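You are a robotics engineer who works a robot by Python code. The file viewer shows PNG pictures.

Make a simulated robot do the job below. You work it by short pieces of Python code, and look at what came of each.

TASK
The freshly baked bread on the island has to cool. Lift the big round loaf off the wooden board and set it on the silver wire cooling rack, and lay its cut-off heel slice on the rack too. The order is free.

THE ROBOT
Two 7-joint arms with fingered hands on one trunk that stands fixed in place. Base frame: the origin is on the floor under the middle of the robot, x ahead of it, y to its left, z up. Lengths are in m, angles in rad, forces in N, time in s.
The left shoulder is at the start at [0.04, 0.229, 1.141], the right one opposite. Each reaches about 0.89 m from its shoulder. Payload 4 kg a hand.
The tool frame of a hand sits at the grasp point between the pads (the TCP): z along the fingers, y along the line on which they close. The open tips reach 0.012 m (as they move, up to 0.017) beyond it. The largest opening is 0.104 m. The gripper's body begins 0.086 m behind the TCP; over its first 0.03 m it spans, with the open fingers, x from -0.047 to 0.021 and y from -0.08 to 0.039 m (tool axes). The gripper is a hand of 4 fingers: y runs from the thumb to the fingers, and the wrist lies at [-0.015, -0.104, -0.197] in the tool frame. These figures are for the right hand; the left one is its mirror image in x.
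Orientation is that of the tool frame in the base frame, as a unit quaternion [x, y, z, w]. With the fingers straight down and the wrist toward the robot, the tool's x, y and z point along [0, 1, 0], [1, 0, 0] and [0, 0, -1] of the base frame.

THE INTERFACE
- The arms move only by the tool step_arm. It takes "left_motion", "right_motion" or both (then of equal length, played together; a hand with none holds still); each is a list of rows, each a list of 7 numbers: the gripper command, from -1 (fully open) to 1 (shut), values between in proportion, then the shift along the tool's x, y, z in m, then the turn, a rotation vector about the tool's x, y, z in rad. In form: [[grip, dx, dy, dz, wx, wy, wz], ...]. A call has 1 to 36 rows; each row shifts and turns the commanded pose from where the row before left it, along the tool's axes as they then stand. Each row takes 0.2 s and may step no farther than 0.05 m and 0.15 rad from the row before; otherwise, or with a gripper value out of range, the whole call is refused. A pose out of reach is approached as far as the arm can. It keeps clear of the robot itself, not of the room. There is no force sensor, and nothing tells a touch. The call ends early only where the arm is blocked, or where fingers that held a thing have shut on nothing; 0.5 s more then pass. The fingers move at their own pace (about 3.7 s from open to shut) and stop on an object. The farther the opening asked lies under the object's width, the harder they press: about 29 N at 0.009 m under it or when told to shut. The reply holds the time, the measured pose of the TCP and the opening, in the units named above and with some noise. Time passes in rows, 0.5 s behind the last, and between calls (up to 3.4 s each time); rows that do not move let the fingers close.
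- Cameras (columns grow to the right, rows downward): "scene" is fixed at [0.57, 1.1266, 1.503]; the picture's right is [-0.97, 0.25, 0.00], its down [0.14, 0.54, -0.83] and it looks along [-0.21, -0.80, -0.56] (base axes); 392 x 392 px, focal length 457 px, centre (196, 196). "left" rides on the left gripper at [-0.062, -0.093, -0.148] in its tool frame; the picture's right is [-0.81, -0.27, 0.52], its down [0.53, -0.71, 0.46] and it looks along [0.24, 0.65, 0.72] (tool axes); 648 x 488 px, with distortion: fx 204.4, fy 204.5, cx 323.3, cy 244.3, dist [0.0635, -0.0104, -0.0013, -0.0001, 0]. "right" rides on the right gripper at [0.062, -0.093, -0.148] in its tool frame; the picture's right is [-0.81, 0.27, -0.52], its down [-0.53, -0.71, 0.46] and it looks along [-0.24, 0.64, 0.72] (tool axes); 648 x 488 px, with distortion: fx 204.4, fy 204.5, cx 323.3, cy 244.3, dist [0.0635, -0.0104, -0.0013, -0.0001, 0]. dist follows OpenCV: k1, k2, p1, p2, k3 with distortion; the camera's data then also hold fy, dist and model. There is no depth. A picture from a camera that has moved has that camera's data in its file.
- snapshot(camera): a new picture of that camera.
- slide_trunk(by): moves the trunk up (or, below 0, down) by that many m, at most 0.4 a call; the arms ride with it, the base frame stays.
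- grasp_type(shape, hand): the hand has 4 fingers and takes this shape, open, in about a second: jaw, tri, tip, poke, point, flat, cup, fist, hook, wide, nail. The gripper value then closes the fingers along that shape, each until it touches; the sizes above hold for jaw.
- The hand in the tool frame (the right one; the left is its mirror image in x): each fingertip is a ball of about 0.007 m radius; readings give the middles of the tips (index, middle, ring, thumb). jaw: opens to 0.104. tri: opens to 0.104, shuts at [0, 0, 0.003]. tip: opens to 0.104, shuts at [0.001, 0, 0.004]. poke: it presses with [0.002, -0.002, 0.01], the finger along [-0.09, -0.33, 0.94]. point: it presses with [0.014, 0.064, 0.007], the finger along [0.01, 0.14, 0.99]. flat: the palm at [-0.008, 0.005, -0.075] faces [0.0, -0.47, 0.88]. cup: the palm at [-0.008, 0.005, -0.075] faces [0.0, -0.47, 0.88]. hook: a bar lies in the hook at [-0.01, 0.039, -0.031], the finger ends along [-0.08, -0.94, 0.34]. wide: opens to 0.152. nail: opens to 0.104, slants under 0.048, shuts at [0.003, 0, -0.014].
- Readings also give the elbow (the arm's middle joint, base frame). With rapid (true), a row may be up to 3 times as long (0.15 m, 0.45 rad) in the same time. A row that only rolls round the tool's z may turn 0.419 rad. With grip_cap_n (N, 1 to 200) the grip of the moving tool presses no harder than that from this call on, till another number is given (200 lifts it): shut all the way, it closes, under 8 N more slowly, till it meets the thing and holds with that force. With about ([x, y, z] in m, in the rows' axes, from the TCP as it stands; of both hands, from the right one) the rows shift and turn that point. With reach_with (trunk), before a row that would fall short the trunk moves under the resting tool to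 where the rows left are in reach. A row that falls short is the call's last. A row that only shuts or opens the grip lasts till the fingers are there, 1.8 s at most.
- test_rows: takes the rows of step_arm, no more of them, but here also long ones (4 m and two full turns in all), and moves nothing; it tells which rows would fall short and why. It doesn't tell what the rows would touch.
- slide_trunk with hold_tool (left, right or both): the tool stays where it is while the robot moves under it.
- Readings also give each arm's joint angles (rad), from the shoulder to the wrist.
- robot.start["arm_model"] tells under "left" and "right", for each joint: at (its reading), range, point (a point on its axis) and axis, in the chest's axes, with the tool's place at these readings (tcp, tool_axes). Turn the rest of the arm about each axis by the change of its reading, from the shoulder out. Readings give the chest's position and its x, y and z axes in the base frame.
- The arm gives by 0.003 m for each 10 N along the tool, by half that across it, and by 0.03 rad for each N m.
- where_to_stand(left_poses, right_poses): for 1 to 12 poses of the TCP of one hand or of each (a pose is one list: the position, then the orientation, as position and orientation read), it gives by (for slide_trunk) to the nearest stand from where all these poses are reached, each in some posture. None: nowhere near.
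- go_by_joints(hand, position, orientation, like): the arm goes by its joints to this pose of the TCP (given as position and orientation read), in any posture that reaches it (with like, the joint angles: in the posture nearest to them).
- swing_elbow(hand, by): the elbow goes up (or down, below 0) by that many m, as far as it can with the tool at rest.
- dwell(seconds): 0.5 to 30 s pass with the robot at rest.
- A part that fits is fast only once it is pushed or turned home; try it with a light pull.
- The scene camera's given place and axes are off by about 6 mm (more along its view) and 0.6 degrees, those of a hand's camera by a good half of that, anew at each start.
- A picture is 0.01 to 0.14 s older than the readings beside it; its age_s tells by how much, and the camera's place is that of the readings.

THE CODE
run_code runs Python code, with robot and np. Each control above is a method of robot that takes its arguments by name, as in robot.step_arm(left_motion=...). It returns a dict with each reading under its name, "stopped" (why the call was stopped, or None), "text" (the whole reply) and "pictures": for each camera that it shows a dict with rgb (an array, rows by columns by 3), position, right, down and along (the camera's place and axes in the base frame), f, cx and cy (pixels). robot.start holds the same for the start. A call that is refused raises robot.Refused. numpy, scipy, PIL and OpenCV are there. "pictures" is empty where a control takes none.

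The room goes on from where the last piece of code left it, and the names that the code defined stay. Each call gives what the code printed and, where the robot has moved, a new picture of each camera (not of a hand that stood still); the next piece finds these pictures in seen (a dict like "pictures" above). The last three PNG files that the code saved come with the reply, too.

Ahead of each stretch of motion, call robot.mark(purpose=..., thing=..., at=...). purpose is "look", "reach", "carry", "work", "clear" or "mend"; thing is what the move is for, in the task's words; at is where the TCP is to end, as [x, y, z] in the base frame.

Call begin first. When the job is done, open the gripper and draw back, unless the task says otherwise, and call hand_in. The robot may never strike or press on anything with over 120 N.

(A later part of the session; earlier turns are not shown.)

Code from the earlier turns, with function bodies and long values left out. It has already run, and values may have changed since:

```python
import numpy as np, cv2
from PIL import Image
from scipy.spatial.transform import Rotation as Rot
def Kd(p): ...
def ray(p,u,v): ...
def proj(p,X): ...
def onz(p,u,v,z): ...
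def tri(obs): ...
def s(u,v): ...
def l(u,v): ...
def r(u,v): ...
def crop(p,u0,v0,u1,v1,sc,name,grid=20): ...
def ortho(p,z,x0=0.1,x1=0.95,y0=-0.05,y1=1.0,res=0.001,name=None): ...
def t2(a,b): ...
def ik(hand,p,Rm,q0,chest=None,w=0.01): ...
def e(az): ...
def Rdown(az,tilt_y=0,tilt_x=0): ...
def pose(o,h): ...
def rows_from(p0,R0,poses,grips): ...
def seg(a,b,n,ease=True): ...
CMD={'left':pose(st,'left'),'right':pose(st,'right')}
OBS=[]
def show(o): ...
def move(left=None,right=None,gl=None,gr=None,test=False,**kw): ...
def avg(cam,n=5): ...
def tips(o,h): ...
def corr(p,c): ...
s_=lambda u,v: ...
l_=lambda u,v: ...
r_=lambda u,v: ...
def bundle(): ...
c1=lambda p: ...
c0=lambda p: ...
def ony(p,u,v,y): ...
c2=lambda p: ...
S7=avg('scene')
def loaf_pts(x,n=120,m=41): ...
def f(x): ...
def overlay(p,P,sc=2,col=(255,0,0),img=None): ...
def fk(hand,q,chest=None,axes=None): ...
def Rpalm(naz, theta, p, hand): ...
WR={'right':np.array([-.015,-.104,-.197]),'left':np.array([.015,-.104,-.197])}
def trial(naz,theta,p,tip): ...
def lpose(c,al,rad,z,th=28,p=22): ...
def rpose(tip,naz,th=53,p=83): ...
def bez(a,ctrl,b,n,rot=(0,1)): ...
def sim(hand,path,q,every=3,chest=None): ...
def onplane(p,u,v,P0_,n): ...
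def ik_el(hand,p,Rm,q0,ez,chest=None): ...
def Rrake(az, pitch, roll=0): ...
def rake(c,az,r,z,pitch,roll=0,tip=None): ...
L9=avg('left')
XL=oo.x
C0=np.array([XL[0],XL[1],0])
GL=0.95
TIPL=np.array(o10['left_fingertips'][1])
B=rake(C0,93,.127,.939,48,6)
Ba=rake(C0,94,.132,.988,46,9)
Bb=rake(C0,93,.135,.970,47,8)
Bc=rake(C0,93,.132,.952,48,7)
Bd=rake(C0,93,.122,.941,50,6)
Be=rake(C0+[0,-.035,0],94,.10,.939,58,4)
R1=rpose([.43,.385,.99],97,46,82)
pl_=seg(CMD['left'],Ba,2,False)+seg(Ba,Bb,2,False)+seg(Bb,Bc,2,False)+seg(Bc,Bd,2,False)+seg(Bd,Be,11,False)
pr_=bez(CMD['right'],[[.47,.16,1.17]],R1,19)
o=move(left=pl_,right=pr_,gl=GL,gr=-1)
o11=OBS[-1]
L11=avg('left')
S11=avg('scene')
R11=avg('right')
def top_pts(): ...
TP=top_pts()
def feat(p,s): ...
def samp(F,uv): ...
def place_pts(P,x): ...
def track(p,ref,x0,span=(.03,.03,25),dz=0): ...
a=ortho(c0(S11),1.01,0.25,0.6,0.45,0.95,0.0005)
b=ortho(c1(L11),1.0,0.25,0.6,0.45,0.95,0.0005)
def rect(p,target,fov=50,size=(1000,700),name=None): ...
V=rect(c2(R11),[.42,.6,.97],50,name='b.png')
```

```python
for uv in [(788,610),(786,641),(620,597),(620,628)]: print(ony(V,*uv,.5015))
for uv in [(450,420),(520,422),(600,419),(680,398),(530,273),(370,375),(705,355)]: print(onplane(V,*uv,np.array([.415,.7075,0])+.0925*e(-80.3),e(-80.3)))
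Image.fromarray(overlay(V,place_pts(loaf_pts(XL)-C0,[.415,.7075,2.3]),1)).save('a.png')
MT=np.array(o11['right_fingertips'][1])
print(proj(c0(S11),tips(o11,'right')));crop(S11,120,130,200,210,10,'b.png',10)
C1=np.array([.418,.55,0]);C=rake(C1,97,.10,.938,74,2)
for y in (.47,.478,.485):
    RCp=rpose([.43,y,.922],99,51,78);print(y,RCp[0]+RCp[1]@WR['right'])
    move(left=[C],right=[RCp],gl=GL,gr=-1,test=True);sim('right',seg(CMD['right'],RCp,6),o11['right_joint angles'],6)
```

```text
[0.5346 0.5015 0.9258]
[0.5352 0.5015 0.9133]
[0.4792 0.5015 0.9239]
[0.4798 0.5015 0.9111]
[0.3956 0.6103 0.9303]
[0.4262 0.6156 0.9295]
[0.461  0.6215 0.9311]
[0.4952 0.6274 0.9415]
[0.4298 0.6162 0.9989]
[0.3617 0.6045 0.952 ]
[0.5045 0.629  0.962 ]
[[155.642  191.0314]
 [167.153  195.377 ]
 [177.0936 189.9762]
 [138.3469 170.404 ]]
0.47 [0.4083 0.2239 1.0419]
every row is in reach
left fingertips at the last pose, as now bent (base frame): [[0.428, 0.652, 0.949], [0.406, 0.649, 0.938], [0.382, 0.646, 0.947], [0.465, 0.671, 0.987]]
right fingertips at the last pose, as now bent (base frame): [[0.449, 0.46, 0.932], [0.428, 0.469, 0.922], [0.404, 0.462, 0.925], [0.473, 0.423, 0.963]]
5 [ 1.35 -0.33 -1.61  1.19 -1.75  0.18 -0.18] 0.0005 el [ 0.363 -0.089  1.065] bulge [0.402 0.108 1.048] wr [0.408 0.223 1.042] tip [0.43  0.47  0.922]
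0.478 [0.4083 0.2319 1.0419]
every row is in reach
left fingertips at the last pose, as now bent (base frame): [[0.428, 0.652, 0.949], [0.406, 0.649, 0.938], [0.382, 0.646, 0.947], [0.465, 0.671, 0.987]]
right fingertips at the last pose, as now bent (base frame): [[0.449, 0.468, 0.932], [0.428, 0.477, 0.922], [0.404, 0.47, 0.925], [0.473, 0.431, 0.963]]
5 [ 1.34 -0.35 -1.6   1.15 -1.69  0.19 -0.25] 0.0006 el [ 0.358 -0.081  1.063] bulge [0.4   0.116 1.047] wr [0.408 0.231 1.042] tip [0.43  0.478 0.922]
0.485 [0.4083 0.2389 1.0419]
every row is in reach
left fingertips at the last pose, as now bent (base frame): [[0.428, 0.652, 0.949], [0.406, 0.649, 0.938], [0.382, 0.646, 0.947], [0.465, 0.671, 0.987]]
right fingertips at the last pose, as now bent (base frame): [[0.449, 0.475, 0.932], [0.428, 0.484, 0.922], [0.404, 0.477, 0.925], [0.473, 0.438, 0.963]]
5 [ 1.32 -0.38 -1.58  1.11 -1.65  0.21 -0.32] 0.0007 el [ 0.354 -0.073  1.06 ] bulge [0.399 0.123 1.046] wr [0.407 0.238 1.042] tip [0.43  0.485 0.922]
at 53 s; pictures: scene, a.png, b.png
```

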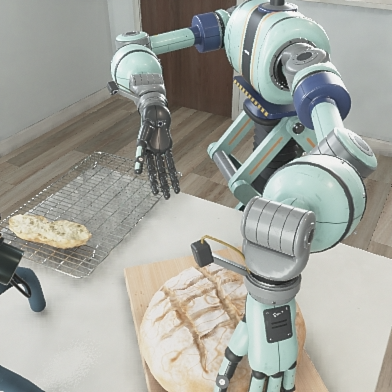

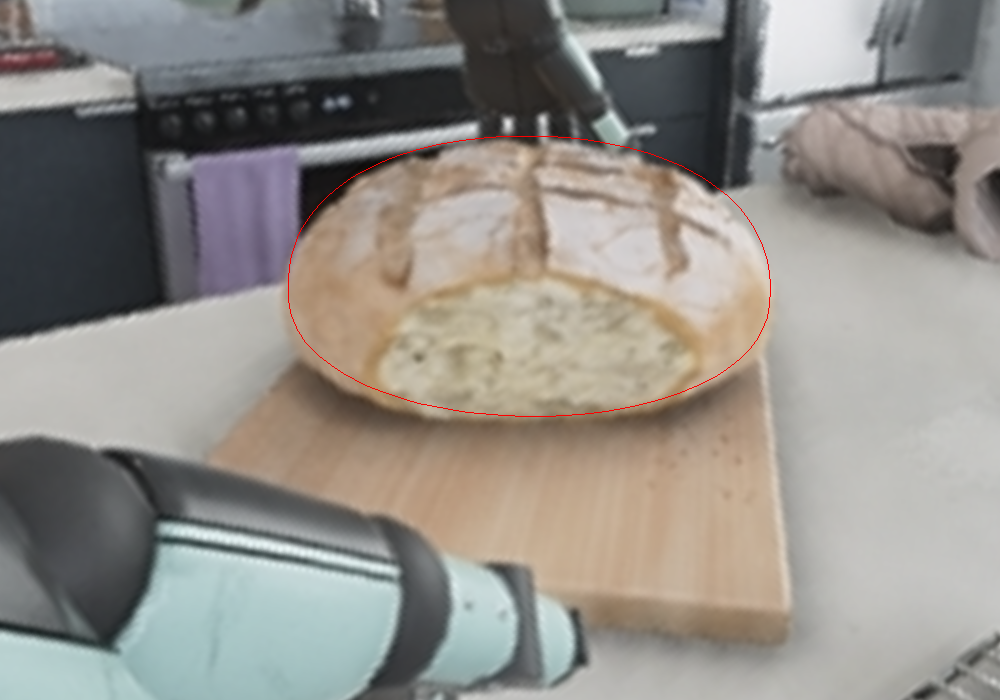

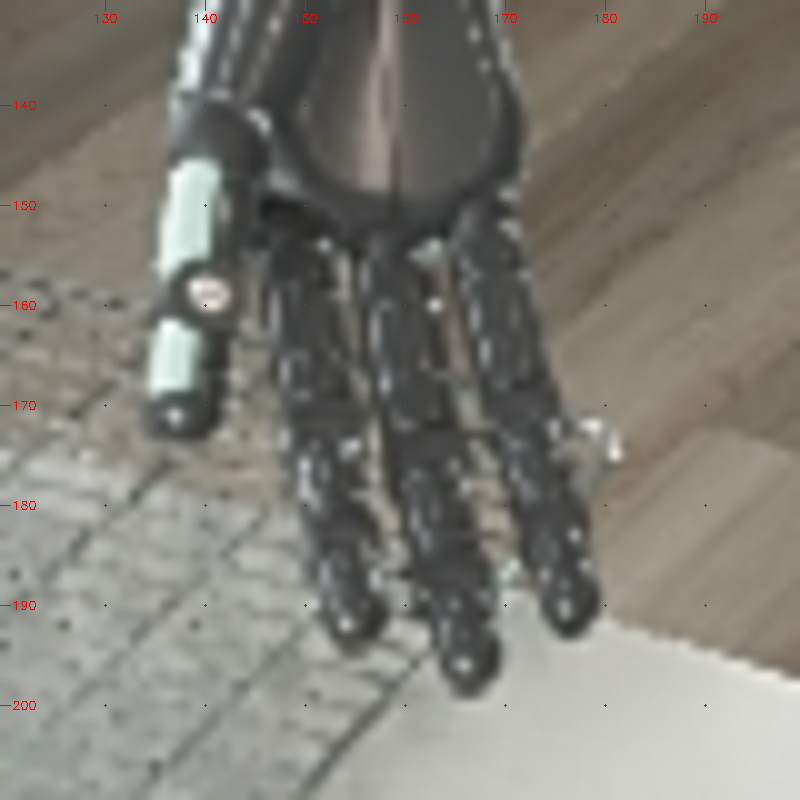

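```python
def ltip(tip,az,pitch,roll=0):
    M=Rrake(az,pitch,roll);return np.array(tip)-M@TIPL,M
Cc=ltip([.409,.705,.9375],96,74,0)
RW1=rpose([.432,.476,.926],99,59,83)
pl_=seg(CMD['left'],Cc,14);pr_=bez(CMD['right'],[(CMD['right'][0]+RW1[0])/2+[0,.02,.015]],RW1,14)
q=sim('right',pr_,o11['right_joint angles'],4);q=sim('left',pl_,o11['left_joint angles'],4)
t_=move(left=pl_,right=pr_,gl=GL,gr=-1,test=True)
if 'every row is in reach' in t_['text']:
    robot.mark(purpose='work',thing='loaf',at=list(Cc[0]))
    o=move(left=pl_,right=pr_,gl=GL,gr=-1)
    print(tips(o,'left'));print(tips(o,'right'))
```

```text
3 [ 1.44 -0.16 -1.51  1.41 -1.69  0.33 -0.13] 0.0002 el [ 0.388 -0.145  1.094] bulge [0.42  0.055 1.101] wr [0.421 0.17  1.107] tip [0.43  0.412 0.976]
7 [ 1.29 -0.25 -1.45  1.26 -1.52  0.31 -0.47] 0.0003 el [ 0.369 -0.115  1.05 ] bulge [0.417 0.081 1.058] wr [0.427 0.196 1.069] tip [0.431 0.447 0.957]
11 [ 1.1  -0.33 -1.32  1.12 -1.38  0.37 -0.85] 0.0002 el [ 0.34  -0.09   1.001] bulge [0.409 0.1   1.012] wr [0.434 0.212 1.028] tip [0.432 0.47  0.934]
13 [ 1.04 -0.36 -1.27  1.07 -1.34  0.4  -0.97] 0.0001 el [ 0.329 -0.082  0.988] bulge [0.405 0.105 0.997] wr [0.436 0.215 1.014] tip [0.432 0.476 0.926]
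3 [ 1.13  1.3  -0.54  0.79  1.03 -1.81  0.99] 0.0001 el [0.164 0.557 1.118] bulge [0.301 0.697 1.165] wr [0.388 0.764 1.201] tip [0.4   0.841 0.938]
7 [ 1.07  1.31 -0.51  0.86  1.14 -1.89  1.08] 0.0001 el [0.159 0.558 1.114] bulge [0.304 0.689 1.165] wr [0.394 0.751 1.202] tip [0.402 0.801 0.932]
11 [ 1.02  1.32 -0.48  0.93  1.25 -1.95  1.18] 0.0001 el [0.154 0.559 1.11 ] bulge [0.306 0.682 1.164] wr [0.399 0.738 1.201] tip [0.403 0.765 0.928]
13 [ 1.    1.32 -0.47  0.95  1.28 -1.97  1.21] 0.0 el [0.153 0.559 1.109] bulge [0.307 0.68  1.163] wr [0.401 0.734 1.201] tip [0.403 0.753 0.926]
every row is in reach
left fingertips at the last pose, as now bent (base frame): [[0.432, 0.708, 0.948], [0.409, 0.705, 0.938], [0.385, 0.702, 0.947], [0.47, 0.726, 0.984]]
right fingertips at the last pose, as now bent (base frame): [[0.452, 0.466, 0.933], [0.43, 0.475, 0.926], [0.407, 0.465, 0.929], [0.48, 0.428, 0.958]]
t 57.2 stopped None
left [0.4204 0.67   0.9889] err [-0.0026  0.003   0.0004] rot err [0.0026 0.0031 0.0049] w 0.0019 elbow [0.1394, 0.5616, 1.1054]
   q [0.988, 1.318, -0.442, 0.951, 1.264, -1.976, 1.208] tips [[-0.0128, 0.0569, -0.0008], [0.0085, 0.063, 0.0071], [0.0329, 0.0576, 0.001], [-0.054, 0.0411, -0.0345]]
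right [0.4342 0.4368 1.027 ] err [-0.0042 -0.0018 -0.0001] rot err [-0.0012  0.0047  0.0036] w 0.0 elbow [0.3316, -0.0914, 1.0136]
   q [1.15, -0.323, -1.419, 1.1, -1.079, 0.293, -1.056] tips [[0.0112, 0.0959, -0.025], [-0.0108, 0.1056, -0.0197], [-0.0329, 0.0976, -0.0243], [0.0401, 0.0561, -0.0465]]
chest [0.0153, 0.0005, 1.1397] [0.0133, 0.0006, 0.9999]
[[0.4286 0.7114 0.9487]
 [0.4076 0.7077 0.9389]
 [0.3833 0.7056 0.9471]
 [0.4682 0.729  0.9834]]
[[0.4493 0.4657 0.9327]
 [0.4272 0.474  0.9259]
 [0.4053 0.4647 0.9291]
 [0.479  0.4284 0.9574]]
at 57 s; pictures: scene, right, left
```

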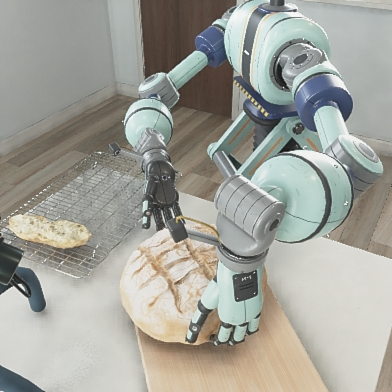

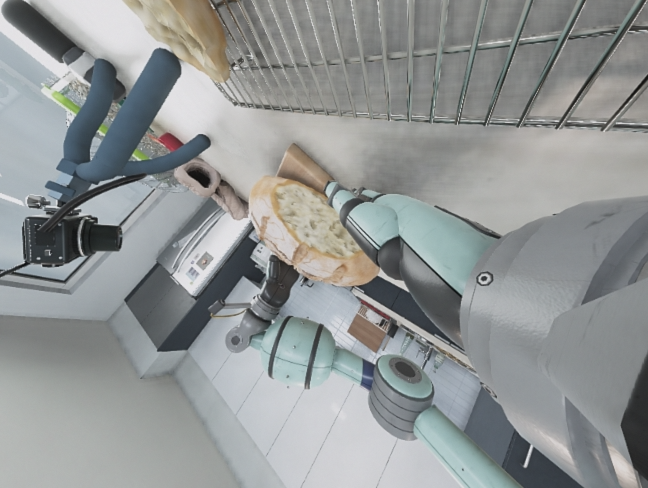

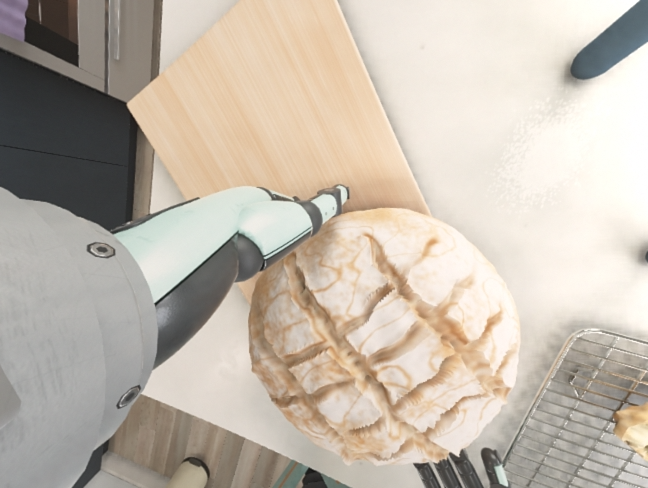

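```python
o12=OBS[-1];L12=avg('left');S12=avg('scene');R12=avg('right')
xa=track(c1(L12),c1(L9),[.425,.6,5]);xb=track(c0(S12),c0(S7),[.425,.6,5]);print(xa,xb)
def mark_ortho(a,P,x1,y1,res,col=(0,160,0)):
    for X in P: cv2.circle(a,(int((y1-X[1])/res),int((x1-X[0])/res)),int(.007/res),col,1)
a=ortho(c1(L12),.965,0.25,0.6,0.35,0.8,0.0005);mark_ortho(a,np.r_[tips(o12,'left'),tips(o12,'right')],.6,.8,.0005)
Image.fromarray(a).save('a.png')
V=rect(c2(R12),[.43,.52,.96],60,name='b.png');print(R12['position'])
crop(S12,110,190,290,370,6,'c.png');
print(onz(c1(L12),126,104,.927))
```

```text
(array([0.4284, 0.6006, 6.9602]), np.float64(0.71)) (array([0.4295, 0.5992, 7.6837]), np.float64(0.55))
[0.5072 0.2674 1.0323]
[0.2977 0.933  0.927 ]
at 57 s; pictures: a.png, b.png, c.png
```

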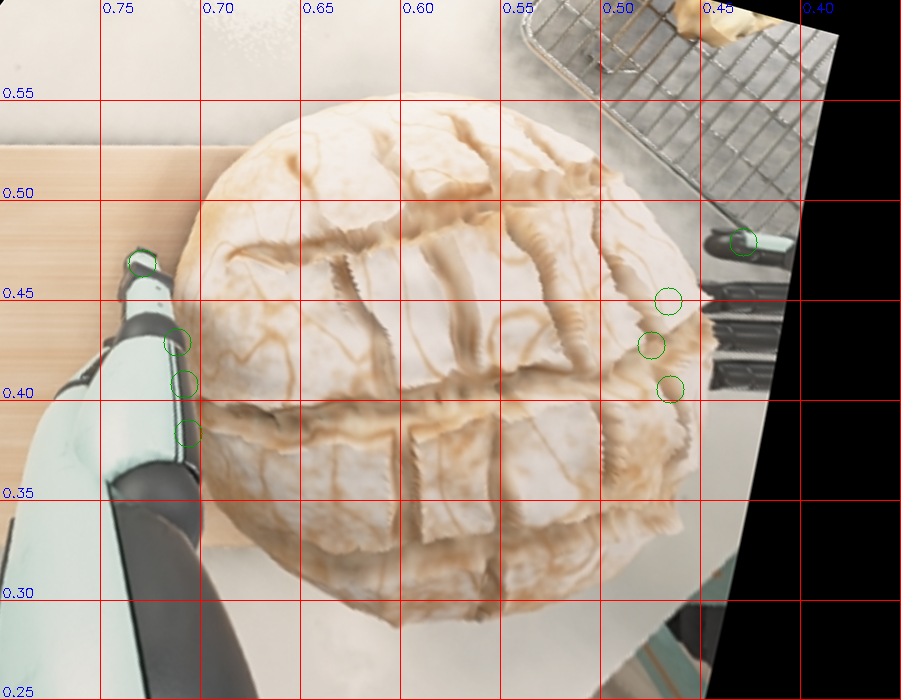

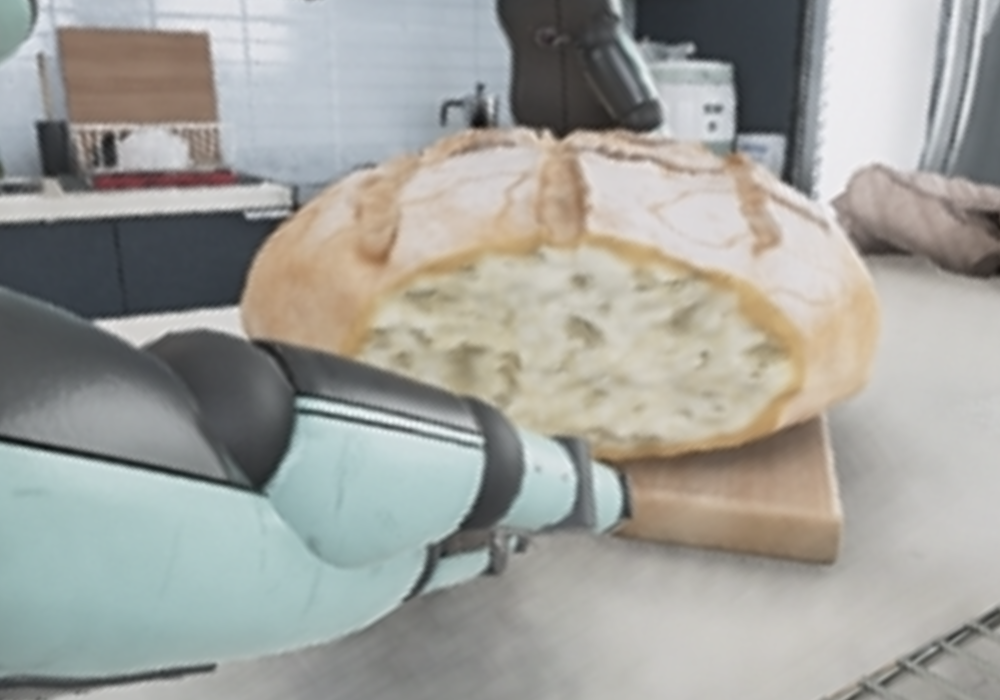

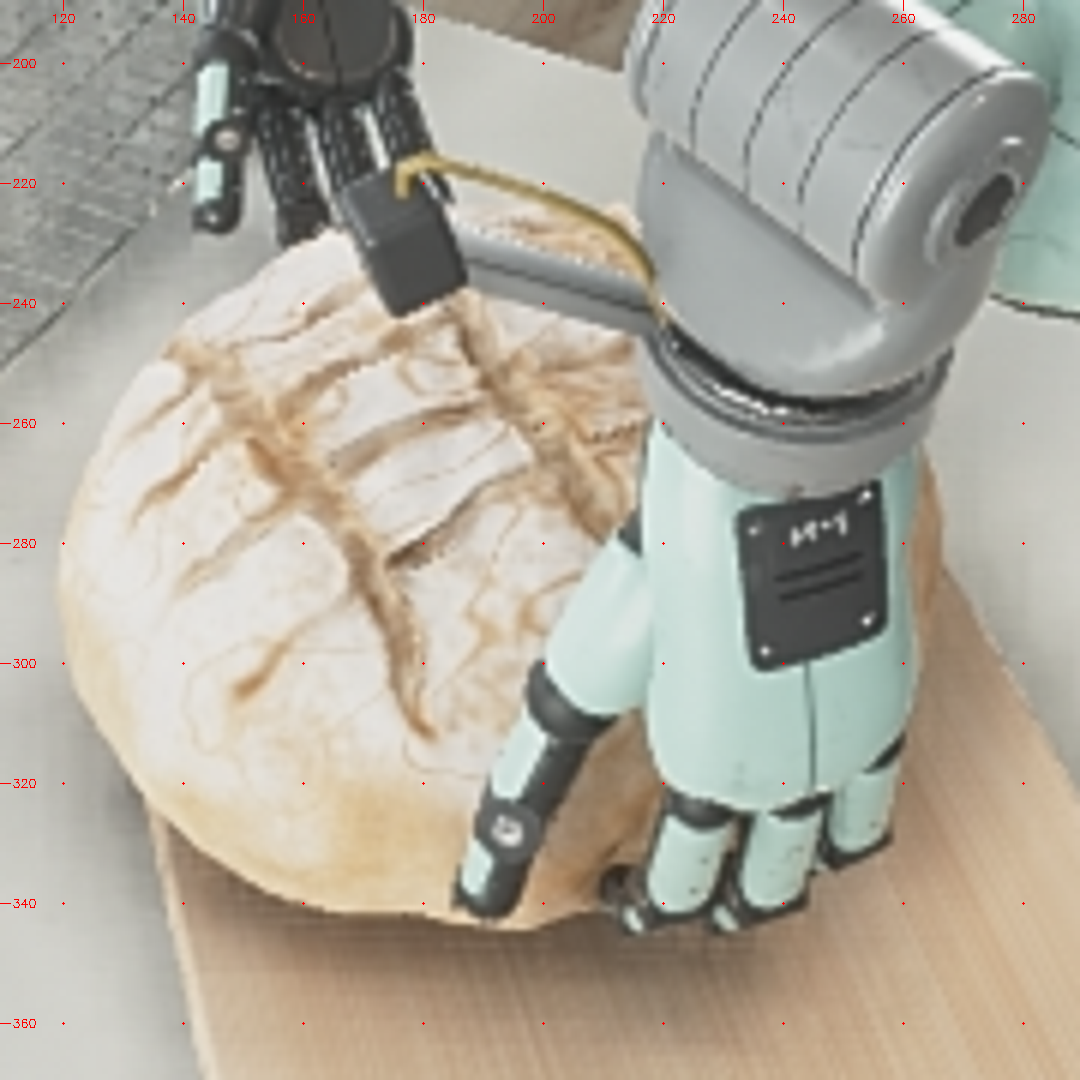

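```python
for uv in [(620,458),(680,455),(560,240)]: print(onplane(V,*uv,np.array([.429,.600,0])+.0945*e(-75.3),e(-75.3)))
print(ony(V,838,515,.502),ony(V,836,562,.502))
RW2=rpose([.459,.478,.9215],104,59,76)
Cd=ltip([.4175,.640,.936],101,79,0)
pl_=seg(CMD['left'],Cd,12);pr_=seg(CMD['right'],RW2,4)+[RW2]*8
q=sim('right',pr_,o12['right_joint angles'],12);q=sim('left',pl_,o12['left_joint angles'],4)
t_=move(left=pl_,right=pr_,gl=GL,gr=-1,test=True)
if 'every row is in reach' in t_['text']:
    robot.mark(purpose='work',thing='loaf',at=list(Cd[0]))
    o=move(left=pl_,right=pr_,gl=GL,gr=-1)
    print(tips(o,'left'));print(tips(o,'right'))
```

```text
[0.471  0.5133 0.9302]
[0.4888 0.518  0.9315]
[0.4518 0.5083 0.9979]
[0.5343 0.502  0.9251] [0.5351 0.502  0.9107]
11 [ 1.09 -0.37 -1.32  0.97 -1.08  0.37 -1.24] 0.0 el [ 0.333 -0.077  1.001] bulge [0.418 0.107 0.998] wr [0.453 0.216 1.006] tip [0.459 0.478 0.921]
3 [ 0.91  1.34 -0.41  1.03  1.35 -1.96  1.3 ] 0.0001 el [0.145 0.561 1.106] bulge [0.304 0.673 1.161] wr [0.402 0.721 1.199] tip [0.404 0.733 0.925]
7 [ 0.82  1.37 -0.38  1.13  1.47 -1.93  1.43] 0.0001 el [0.133 0.564 1.106] bulge [0.301 0.663 1.161] wr [0.402 0.704 1.197] tip [0.406 0.706 0.922]
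11 [ 0.76  1.39 -0.36  1.19  1.55 -1.9   1.52] 0.0 el [0.125 0.566 1.108] bulge [0.299 0.656 1.161] wr [0.403 0.691 1.196] tip [0.408 0.686 0.921]
every row is in reach
left fingertips at the last pose, as now bent (base frame): [[0.439, 0.646, 0.946], [0.417, 0.64, 0.936], [0.394, 0.636, 0.945], [0.476, 0.67, 0.981]]
right fingertips at the last pose, as now bent (base frame): [[0.478, 0.467, 0.93], [0.457, 0.477, 0.922], [0.434, 0.468, 0.923], [0.504, 0.429, 0.956]]
t 60.1 stopped None
left [0.4315 0.6106 0.989 ] err [-0.0024  0.0027 -0.0012] rot err [ 0.0097  0.0071 -0.0019] w 0.0019 elbow [0.1085, 0.5678, 1.1146]
   q [0.801, 1.408, -0.424, 1.194, 1.56, -1.894, 1.515] tips [[-0.0122, 0.0579, 0.0], [0.0085, 0.063, 0.0071], [0.033, 0.0581, 0.0008], [-0.054, 0.0411, -0.0345]]
right [0.4556 0.4359 1.0219] err [-0.0029 -0.0034 -0.0004] rot err [-0.0053  0.0029  0.0019] w 0.0 elbow [0.3299, -0.0876, 1.0162]
   q [1.147, -0.344, -1.401, 1.004, -0.944, 0.319, -1.278] tips [[0.012, 0.0963, -0.0252], [-0.0109, 0.1055, -0.0202], [-0.0314, 0.0981, -0.0249], [0.0401, 0.0561, -0.0465]]
chest [0.0153, 0.0006, 1.1398] [0.0133, 0.0006, 0.9999]
[[0.4363 0.6492 0.9444]
 [0.4163 0.6431 0.9361]
 [0.392  0.6402 0.944 ]
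 [0.4745 0.6726 0.9792]]
[[0.478  0.4653 0.9287]
 [0.4556 0.4736 0.9207]
 [0.4351 0.4649 0.9221]
 [0.5045 0.4272 0.9552]]
at 60 s; pictures: scene, right, left
```

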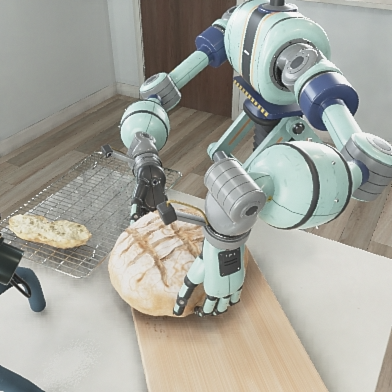

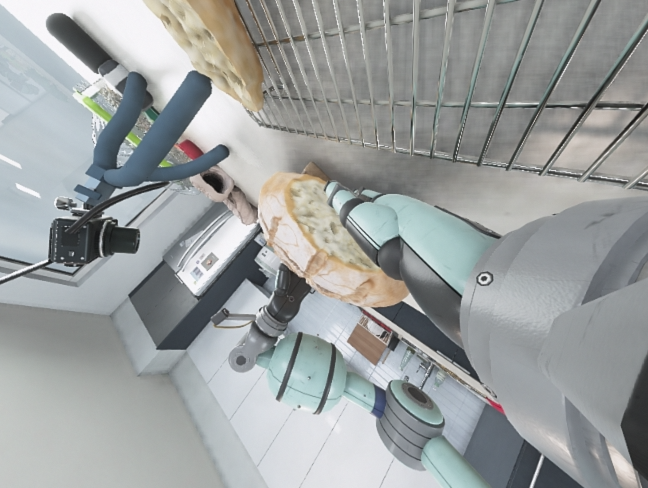

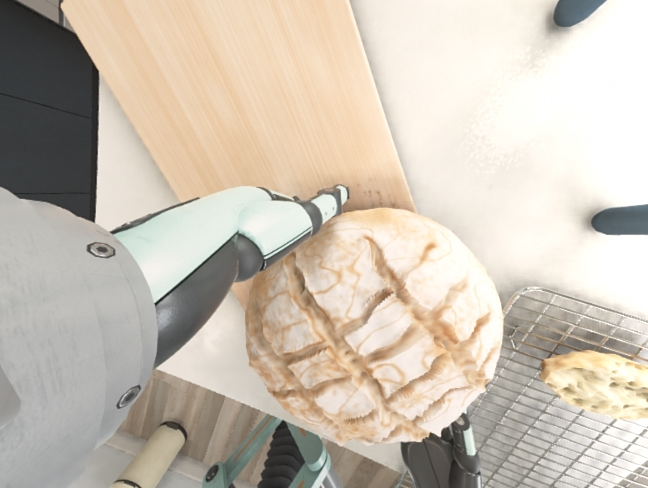

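```python
o13=OBS[-1];L13=avg('left');S13=avg('scene');R13=avg('right')
from scipy.optimize import minimize
def track6(pics,x0):
    data=[(p,feat(p,1.5),samp(feat(ref,1.5),proj(ref,TP+C0))) for p,ref in pics]
    def W(x,P): return (P-[0,0,.97])@Rot.from_euler('zyx',x[3:],degrees=True).as_matrix().T+x[:3]
    def sc(x):
        s=0
        for p,F,v0 in data:
            v=samp(F,proj(p,W(x,TP)));s+=v@v0/np.linalg.norm(v)/np.linalg.norm(v0)
        return -s/len(data)
    x=np.array(x0,float)
    for k in range(3):
        r=minimize(sc,x,method='Nelder-Mead',options=dict(initial_simplex=np.vstack([x,x+np.diag([.003,.003,.003,2,2,2])]),maxiter=500));x=r.x
    return x,round(-r.fun,2)
xa=track(c1(L13),c1(L9),[.44,.54,8]);xb=track(c0(S13),c0(S7),[.44,.54,8]);print(xa,xb)
print(track6([(c1(L12),c1(L9)),(c0(S12),c0(S7))],[.429,.6,.97,7,0,0]))
x13=track6([(c1(L13),c1(L9)),(c0(S13),c0(S7))],[*xa[0][:2],.97,xa[0][2],0,0]);print(x13)
V=rect(c2(R13),[.45,.48,.96],70,name='b.png')
crop(S13,95,165,275,345,6,'c.png');crop(L13,220,170,540,488,3,'a.png');
```

```text
(array([0.4423, 0.5423, 9.5093]), np.float64(0.7)) (array([0.4405, 0.5424, 9.8753]), np.float64(0.53))
(array([ 0.4285,  0.6006,  0.9704,  6.9477,  0.3678, -0.0333]), np.float64(0.62))
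(array([0.4417, 0.5421, 0.9699, 9.5329, 0.2336, 0.0307]), np.float64(0.6))
at 60 s; pictures: b.png, c.png, a.png
```

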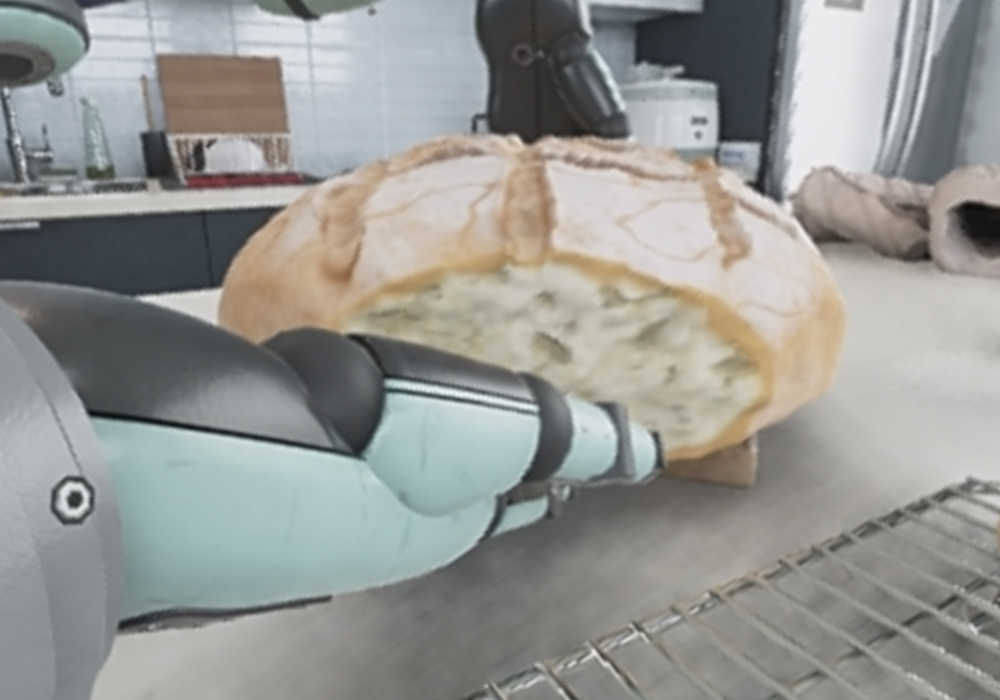

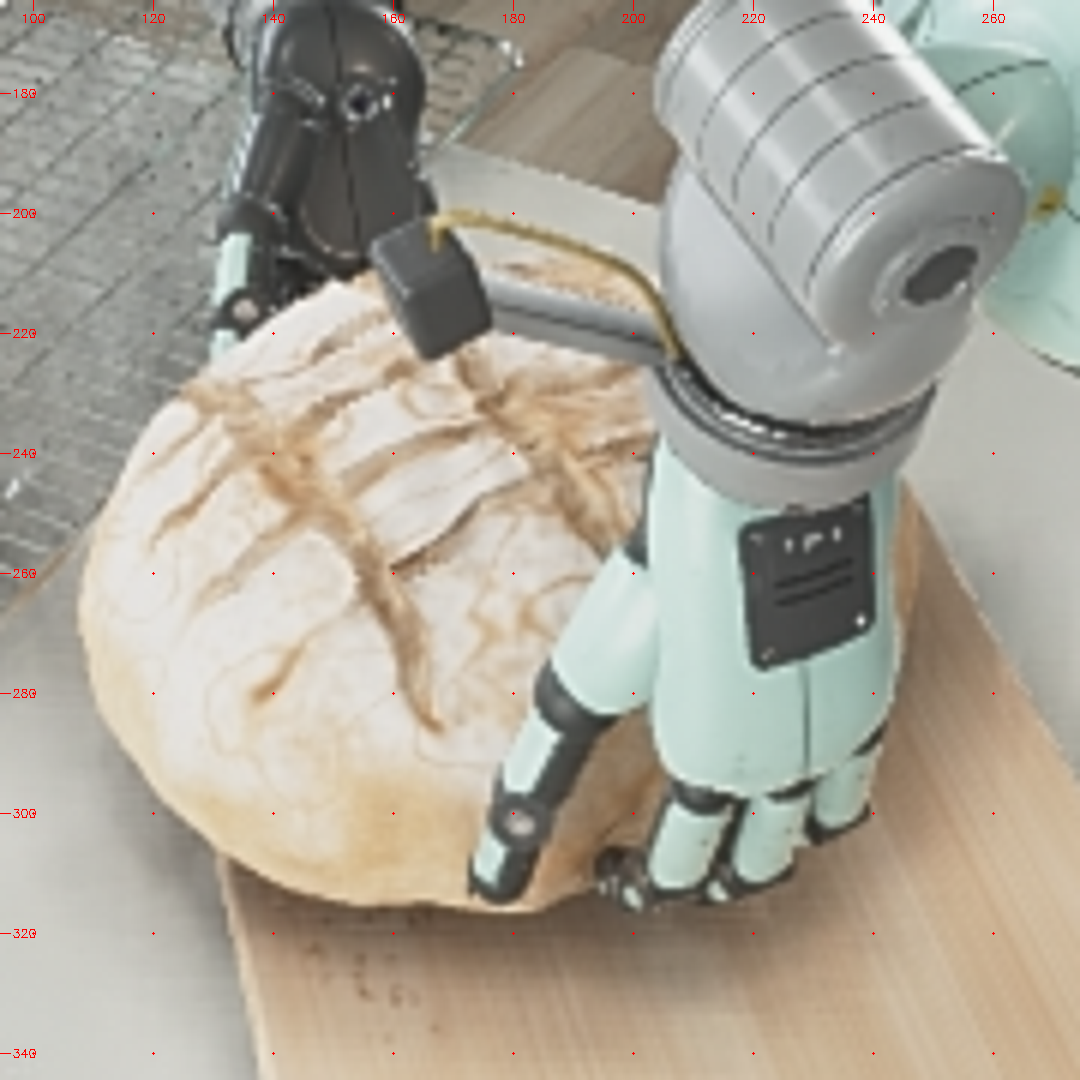

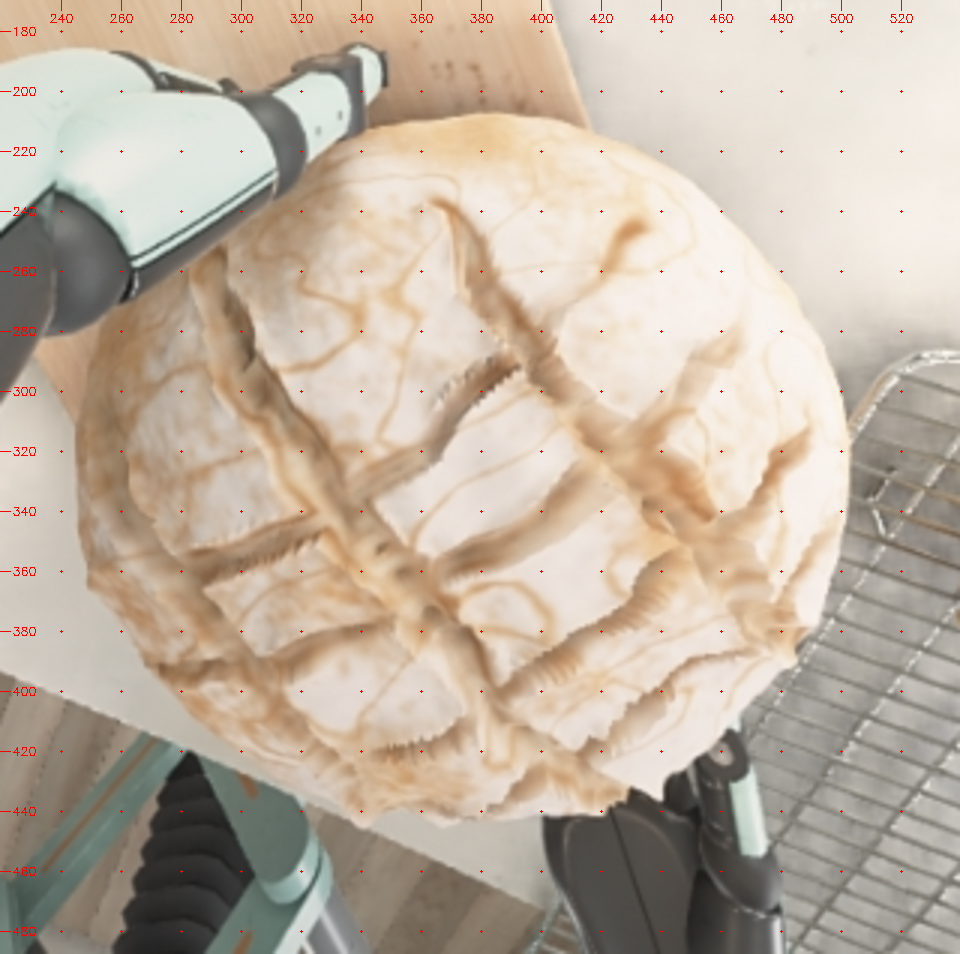

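```python
u=e(106)
def sh(P,d): return (P[0]+np.array(d,float),P[1])
La_=sh(CMD['left'],-0.011*u+[0,0,.001]);Ra_=sh(CMD['right'],0.002*u+0.004*e(16)+[0,0,.001])
pl_=seg(CMD['left'],La_,3,False)+seg(La_,sh(La_,[0,0,.018]),4,False)
pr_=seg(CMD['right'],Ra_,3,False)+seg(Ra_,sh(Ra_,[0,0,.018]),4,False)
t_=move(left=pl_,right=pr_,gl=GL,gr=-1,test=True)
if 'every row is in reach' in t_['text']:
    robot.mark(purpose='carry',thing='loaf',at=list(pl_[-1][0]))
    o=move(left=pl_,right=pr_,gl=GL,gr=-1)
    print(tips(o,'left'));print(tips(o,'right'))
```

```text
every row is in reach
left fingertips at the last pose, as now bent (base frame): [[0.442, 0.636, 0.965], [0.42, 0.63, 0.955], [0.397, 0.626, 0.964], [0.479, 0.66, 1.0]]
right fingertips at the last pose, as now bent (base frame): [[0.482, 0.471, 0.948], [0.459, 0.479, 0.94], [0.438, 0.47, 0.942], [0.508, 0.431, 0.975]]
t 62.0 stopped None
left [0.4361 0.6004 1.0085] err [-0.0009  0.0031 -0.0007] rot err [ 0.0057  0.0022 -0.002 ] w 0.0014 elbow [0.1138, 0.5672, 1.1125]
   q [0.846, 1.398, -0.412, 1.225, 1.553, -1.939, 1.56] tips [[-0.0144, 0.058, -0.0003], [0.0096, 0.0633, 0.006], [0.0336, 0.0573, 0.0013], [-0.054, 0.0411, -0.0345]]
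right [0.4623 0.4385 1.0362] err [ 0.0005 -0.0038 -0.0051] rot err [-0.0195  0.0016 -0.0007] w 0.0957 elbow [0.3415, -0.0847, 1.0476]
   q [1.255, -0.34, -1.496, 1.004, -0.74, 0.276, -1.333] tips [[0.011, 0.0966, -0.025], [-0.011, 0.1074, -0.0202], [-0.0317, 0.0978, -0.0245], [0.0401, 0.0561, -0.0465]]
chest [0.0164, -0.0004, 1.1397] [0.0142, 0.0006, 0.9999]
[[0.4432 0.6395 0.9639]
 [0.4199 0.6335 0.9558]
 [0.3964 0.6288 0.9635]
 [0.4792 0.6624 0.9986]]
[[0.484  0.4668 0.9424]
 [0.4626 0.4757 0.9329]
 [0.4417 0.4664 0.9364]
 [0.5113 0.4287 0.9697]]
at 62 s; pictures: scene, right, left
```

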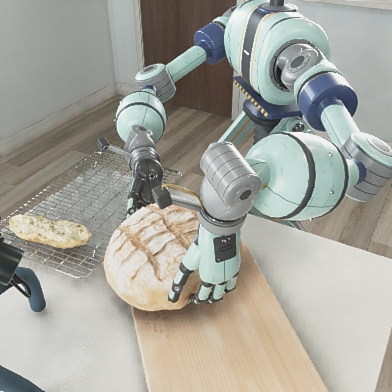

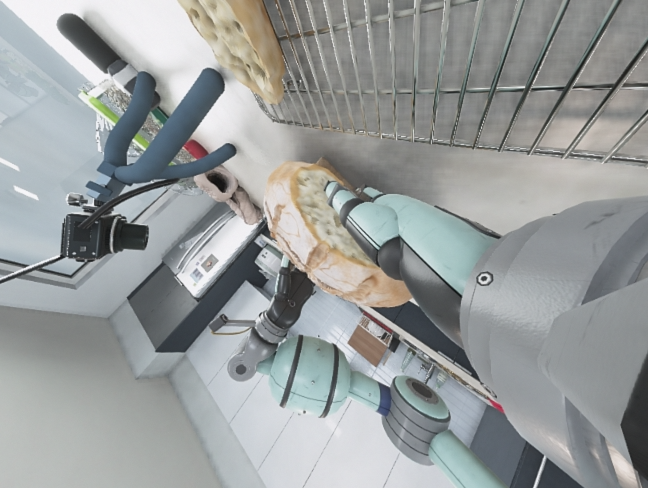

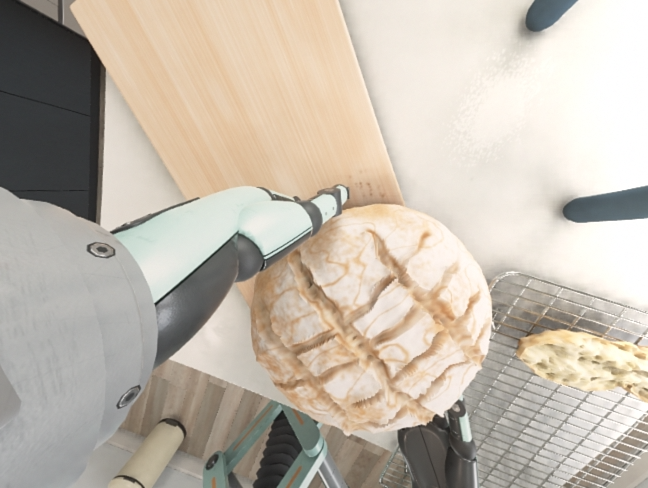

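```python
o14=OBS[-1];L14=avg('left');S14=avg('scene');R14=avg('right')
def track_multi(Lp,Sp,x0,dzs=(0,),rx=(0,),dys=(0,)):
    res=[track6([(c1(Lp),c1(L9)),(c0(Sp),c0(S7))],np.array(x0)+[0,dy,dz,0,0,a]) for dz in dzs for a in rx for dy in dys]
    return max(res,key=lambda r:r[1])
x14=track_multi(L14,S14,[.445,.531,.975,9.5,0,2],(0,.008),(0,4),(0,-.005));print(x14)
def rel(x,P): return (np.array(P)-x[:3])@Rot.from_euler('zyx',x[3:],degrees=True).as_matrix()@Rot.from_euler('z',7.5,degrees=True).as_matrix()+[0,0,.97]
def lowest(x):
    P=(loaf_pts(XL)-C0-[0,0,.97])@Rot.from_euler('zyx',x[3:],degrees=True).as_matrix().T+x[:3];return P[P[:,2].argmin()]
for x,oo_ in ((x13[0],o13),(x14[0],o14)): print(rel(x,tips(oo_,'left')[:3]));print(rel(x,tips(oo_,'right')));print('low',lowest(x))
V=rect(c2(R14),[.45,.48,.96],70,name='b.png')
crop(S14,95,165,275,345,6,'c.png');
```

```text
(array([ 0.4497,  0.5339,  0.977 , 10.8227,  3.8656,  0.2642]), np.float64(0.65))
[[ 0.0263  0.1039  0.9444]
 [ 0.0054  0.1039  0.936 ]
 [-0.0187  0.1083  0.9438]]
[[ 0.0124 -0.0842  0.929 ]
 [-0.0066 -0.0697  0.9209]
 [-0.0287 -0.072   0.9222]
 [ 0.0264 -0.1284  0.9556]]
low [0.5147 0.5317 0.9266]
[[ 0.0279  0.102   0.956 ]
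 [ 0.0044  0.1034  0.9464]
 [-0.0198  0.1065  0.9525]]
[[ 0.0135 -0.0753  0.9381]
 [-0.0033 -0.0604  0.9271]
 [-0.0263 -0.0626  0.9293]
 [ 0.0257 -0.1193  0.9674]]
low [0.5275 0.5286 0.9291]
at 62 s; pictures: b.png, c.png
```

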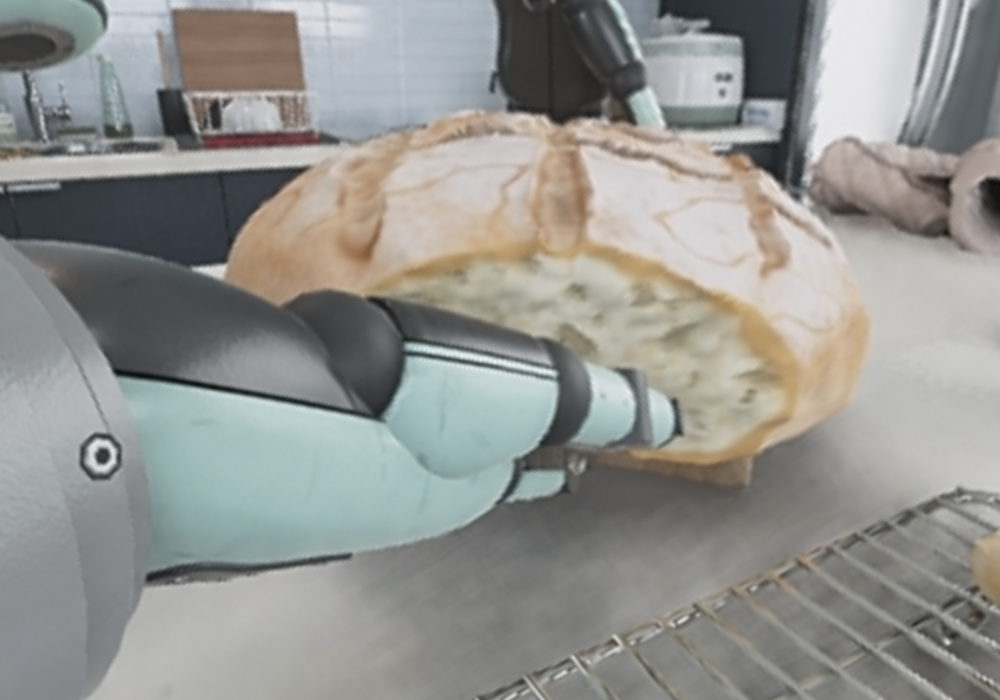

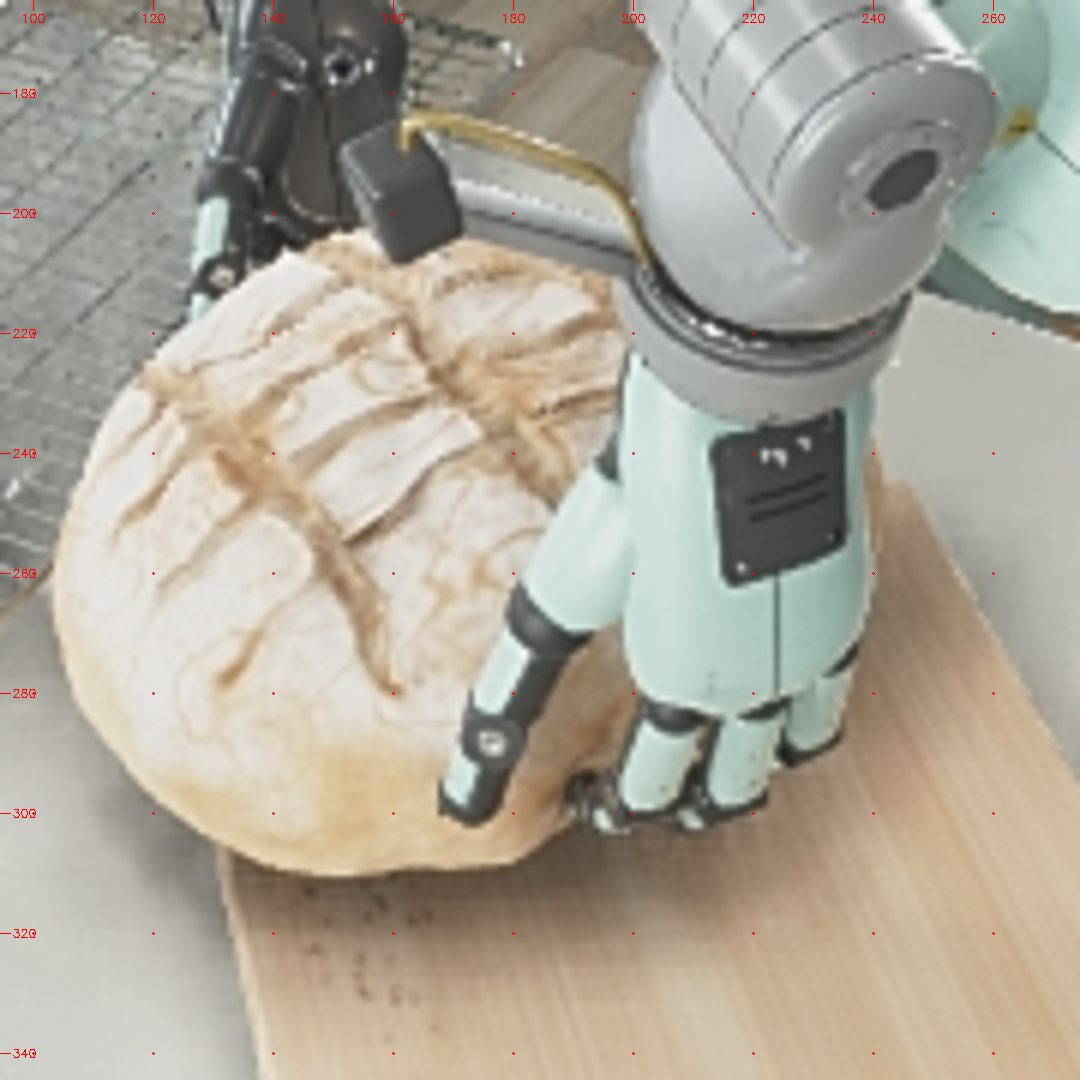

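```python
from scipy.spatial import cKDTree
LP=loaf_pts(XL,360,121)-C0;KD=cKDTree(LP)
def pen(x,P,rad):
    Q=(np.array(P)-x[:3])@Rot.from_euler('zyx',x[3:],degrees=True).as_matrix()+[0,0,.97]
    d,_=KD.query(Q);cx,cy,a,b,ze,ht,hb,pt,pb=XL;rr=np.hypot(Q[:,0]/a,Q[:,1]/b);dz=Q[:,2]-ze
    ins=np.where(dz>0,rr**pt+np.abs(dz/ht)**pt,rr**pb+np.abs(dz/hb)**pb)<1;ins&=Q[:,2]>.927
    return np.where(ins,d,-d)+rad
def finger(mcp,tip):
    mcp,tip=np.array(mcp),np.array(tip);d=tip-mcp;Ld=np.hypot(d[1],d[2]);a=np.arctan2(d[2],d[1])-np.radians(17.5);k=Ld/.0927
    pip=mcp+[d[0]*.5,.047*k*np.cos(a),.047*k*np.sin(a)];a+=np.radians(28);dip=pip+[d[0]*.3,.029*k*np.cos(a),.029*k*np.sin(a)]
    return [tip,dip,(dip+pip)/2,pip,(pip+mcp)/2,mcp]
ft=o14['left_fingertips']
HL=np.array([finger([-.012,.027,-.081],ft[0]),finger([.011,.030,-.079],ft[1]),finger([.033,.028,-.080],ft[2]),[ft[3],[-.048,.025,-.048],[-.036,.002,-.062],[-.025,-.012,-.075],[.008,.005,-.082],[.03,.005,-.082]]])
def report(P,x): print(np.round(1000*pen(x,P[0]+HL.reshape(-1,3)@P[1].T,.0075).reshape(4,6)).astype(int))
print('sliding pitch 58');report(pose(o11,'left'),np.array([.415,.7075,.97,2.3,0,0]))
print('sliding pitch 79');report(pose(o13,'left'),x13[0])
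print('now');report(pose(o14,'left'),x14[0])
tip=tips(o14,'left')[1]
for az,pi,ro in [(101,62,0),(95,62,-8),(95,55,-8),(92,60,-16),(88,65,-25)]:
    print(az,pi,ro);P=ltip(tip,az,pi,ro);report(P,x14[0]);print((P[0]+HL[:,0]@P[1].T)[:,2]);sim('left',seg(CMD['left'],P,3),o14['left_joint angles'],3)
print(proj(c0(S14),pose(o14,'left')[0]+HL.reshape(-1,3)@pose(o14,'left')[1].T).reshape(4,12).round())
```

```text
sliding pitch 58
[[ 10   2  -4 -12 -20 -33]
 [  3   1  -5 -12 -18 -30]
 [  6   0  -6 -13 -21 -33]
 [ -6  -8 -15 -27 -30 -31]]
sliding pitch 79
[[ 10   1  -7 -16 -27 -41]
 [  5   1  -6 -15 -25 -39]
 [  9   0  -8 -18 -28 -42]
 [-10 -16 -26 -39 -41 -43]]
now
[[ 19   4  -6 -17 -30 -46]
 [ 14   5  -5 -16 -28 -44]
 [ 15   1  -8 -19 -31 -47]
 [-12 -20 -34 -48 -48 -50]]
101 62 0
[[ 21   9   0 -10 -21 -36]
 [ 15   9   1  -8 -19 -33]
 [ 17   6  -1 -11 -22 -36]
 [ -4 -10 -22 -35 -37 -38]]
[0.9654 0.9572 0.9645 1.0032]
2 [ 0.84  1.42 -0.46  1.47  1.36 -1.93  1.71] 0.0001 el [0.123 0.567 1.116] bulge [0.312 0.604 1.18 ] wr [0.42  0.607 1.219] tip [0.41  0.682 0.955]
95 62 -8
[[ 21  12   4  -6 -17 -32]
 [ 15   9   2  -7 -17 -32]
 [ 17   5  -2 -12 -23 -37]
 [  4  -3 -15 -30 -35 -38]]
[0.9619 0.9572 0.9677 0.9939]
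2 [ 1.35  1.37 -1.04  1.33  1.4  -1.99  1.57] 0.001 el [0.151 0.561 1.134] bulge [0.342 0.604 1.185] wr [0.453 0.611 1.217] tip [0.415 0.683 0.955]
95 55 -8
[[ 22  15   7  -2 -12 -27]
 [ 15  12   5  -3 -13 -27]
 [ 18   9   1  -8 -18 -32]
 [  9   3  -9 -23 -29 -32]]
[0.9618 0.9572 0.9674 0.994 ]
2 [ 1.33  1.38 -1.04  1.44  1.31 -1.99  1.63] 0.0011 el [0.149 0.562 1.132] bulge [0.344 0.584 1.182] wr [0.455 0.579 1.212] tip [0.416 0.683 0.961]
92 60 -16
[[ 20  14   7  -2 -12 -26]
 [ 15  11   4  -4 -14 -28]
 [ 17   6  -1 -10 -20 -34]
 [ 10   5  -7 -22 -30 -36]]
[0.9583 0.9571 0.9706 0.9839]
2 [ 1.78  1.29 -1.63  1.23  1.47 -1.99  1.5 ] 0.0008 el [0.179 0.551 1.164] bulge [0.375 0.594 1.193] wr [0.488 0.601 1.209] tip [0.418 0.683 0.957]
88 65 -25
[[ 17  14   9  -1 -10 -24]
 [ 15  11   4  -5 -13 -27]
 [ 16   5  -2 -11 -22 -35]
 [ 12  10  -2 -18 -29 -36]]
[0.9542 0.9569 0.9737 0.9715]
2 [ 1.97  1.12 -2.04  0.96  1.67 -1.99  1.32] 0.0005 el [0.223 0.527 1.193] bulge [0.413 0.595 1.198] wr [0.526 0.618 1.198] tip [0.419 0.683 0.953]
[[193. 299. 197. 300. 200. 299. 203. 298. 205. 290. 207. 281.]
 [206. 297. 211. 298. 214. 297. 217. 296. 219. 287. 221. 278.]
 [219. 288. 224. 290. 227. 289. 230. 288. 232. 280. 234. 272.]
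 [173. 298. 176. 287. 182. 269. 189. 257. 215. 262. 228. 257.]]
at 62 s; pictures: none, as the robot has not moved
```

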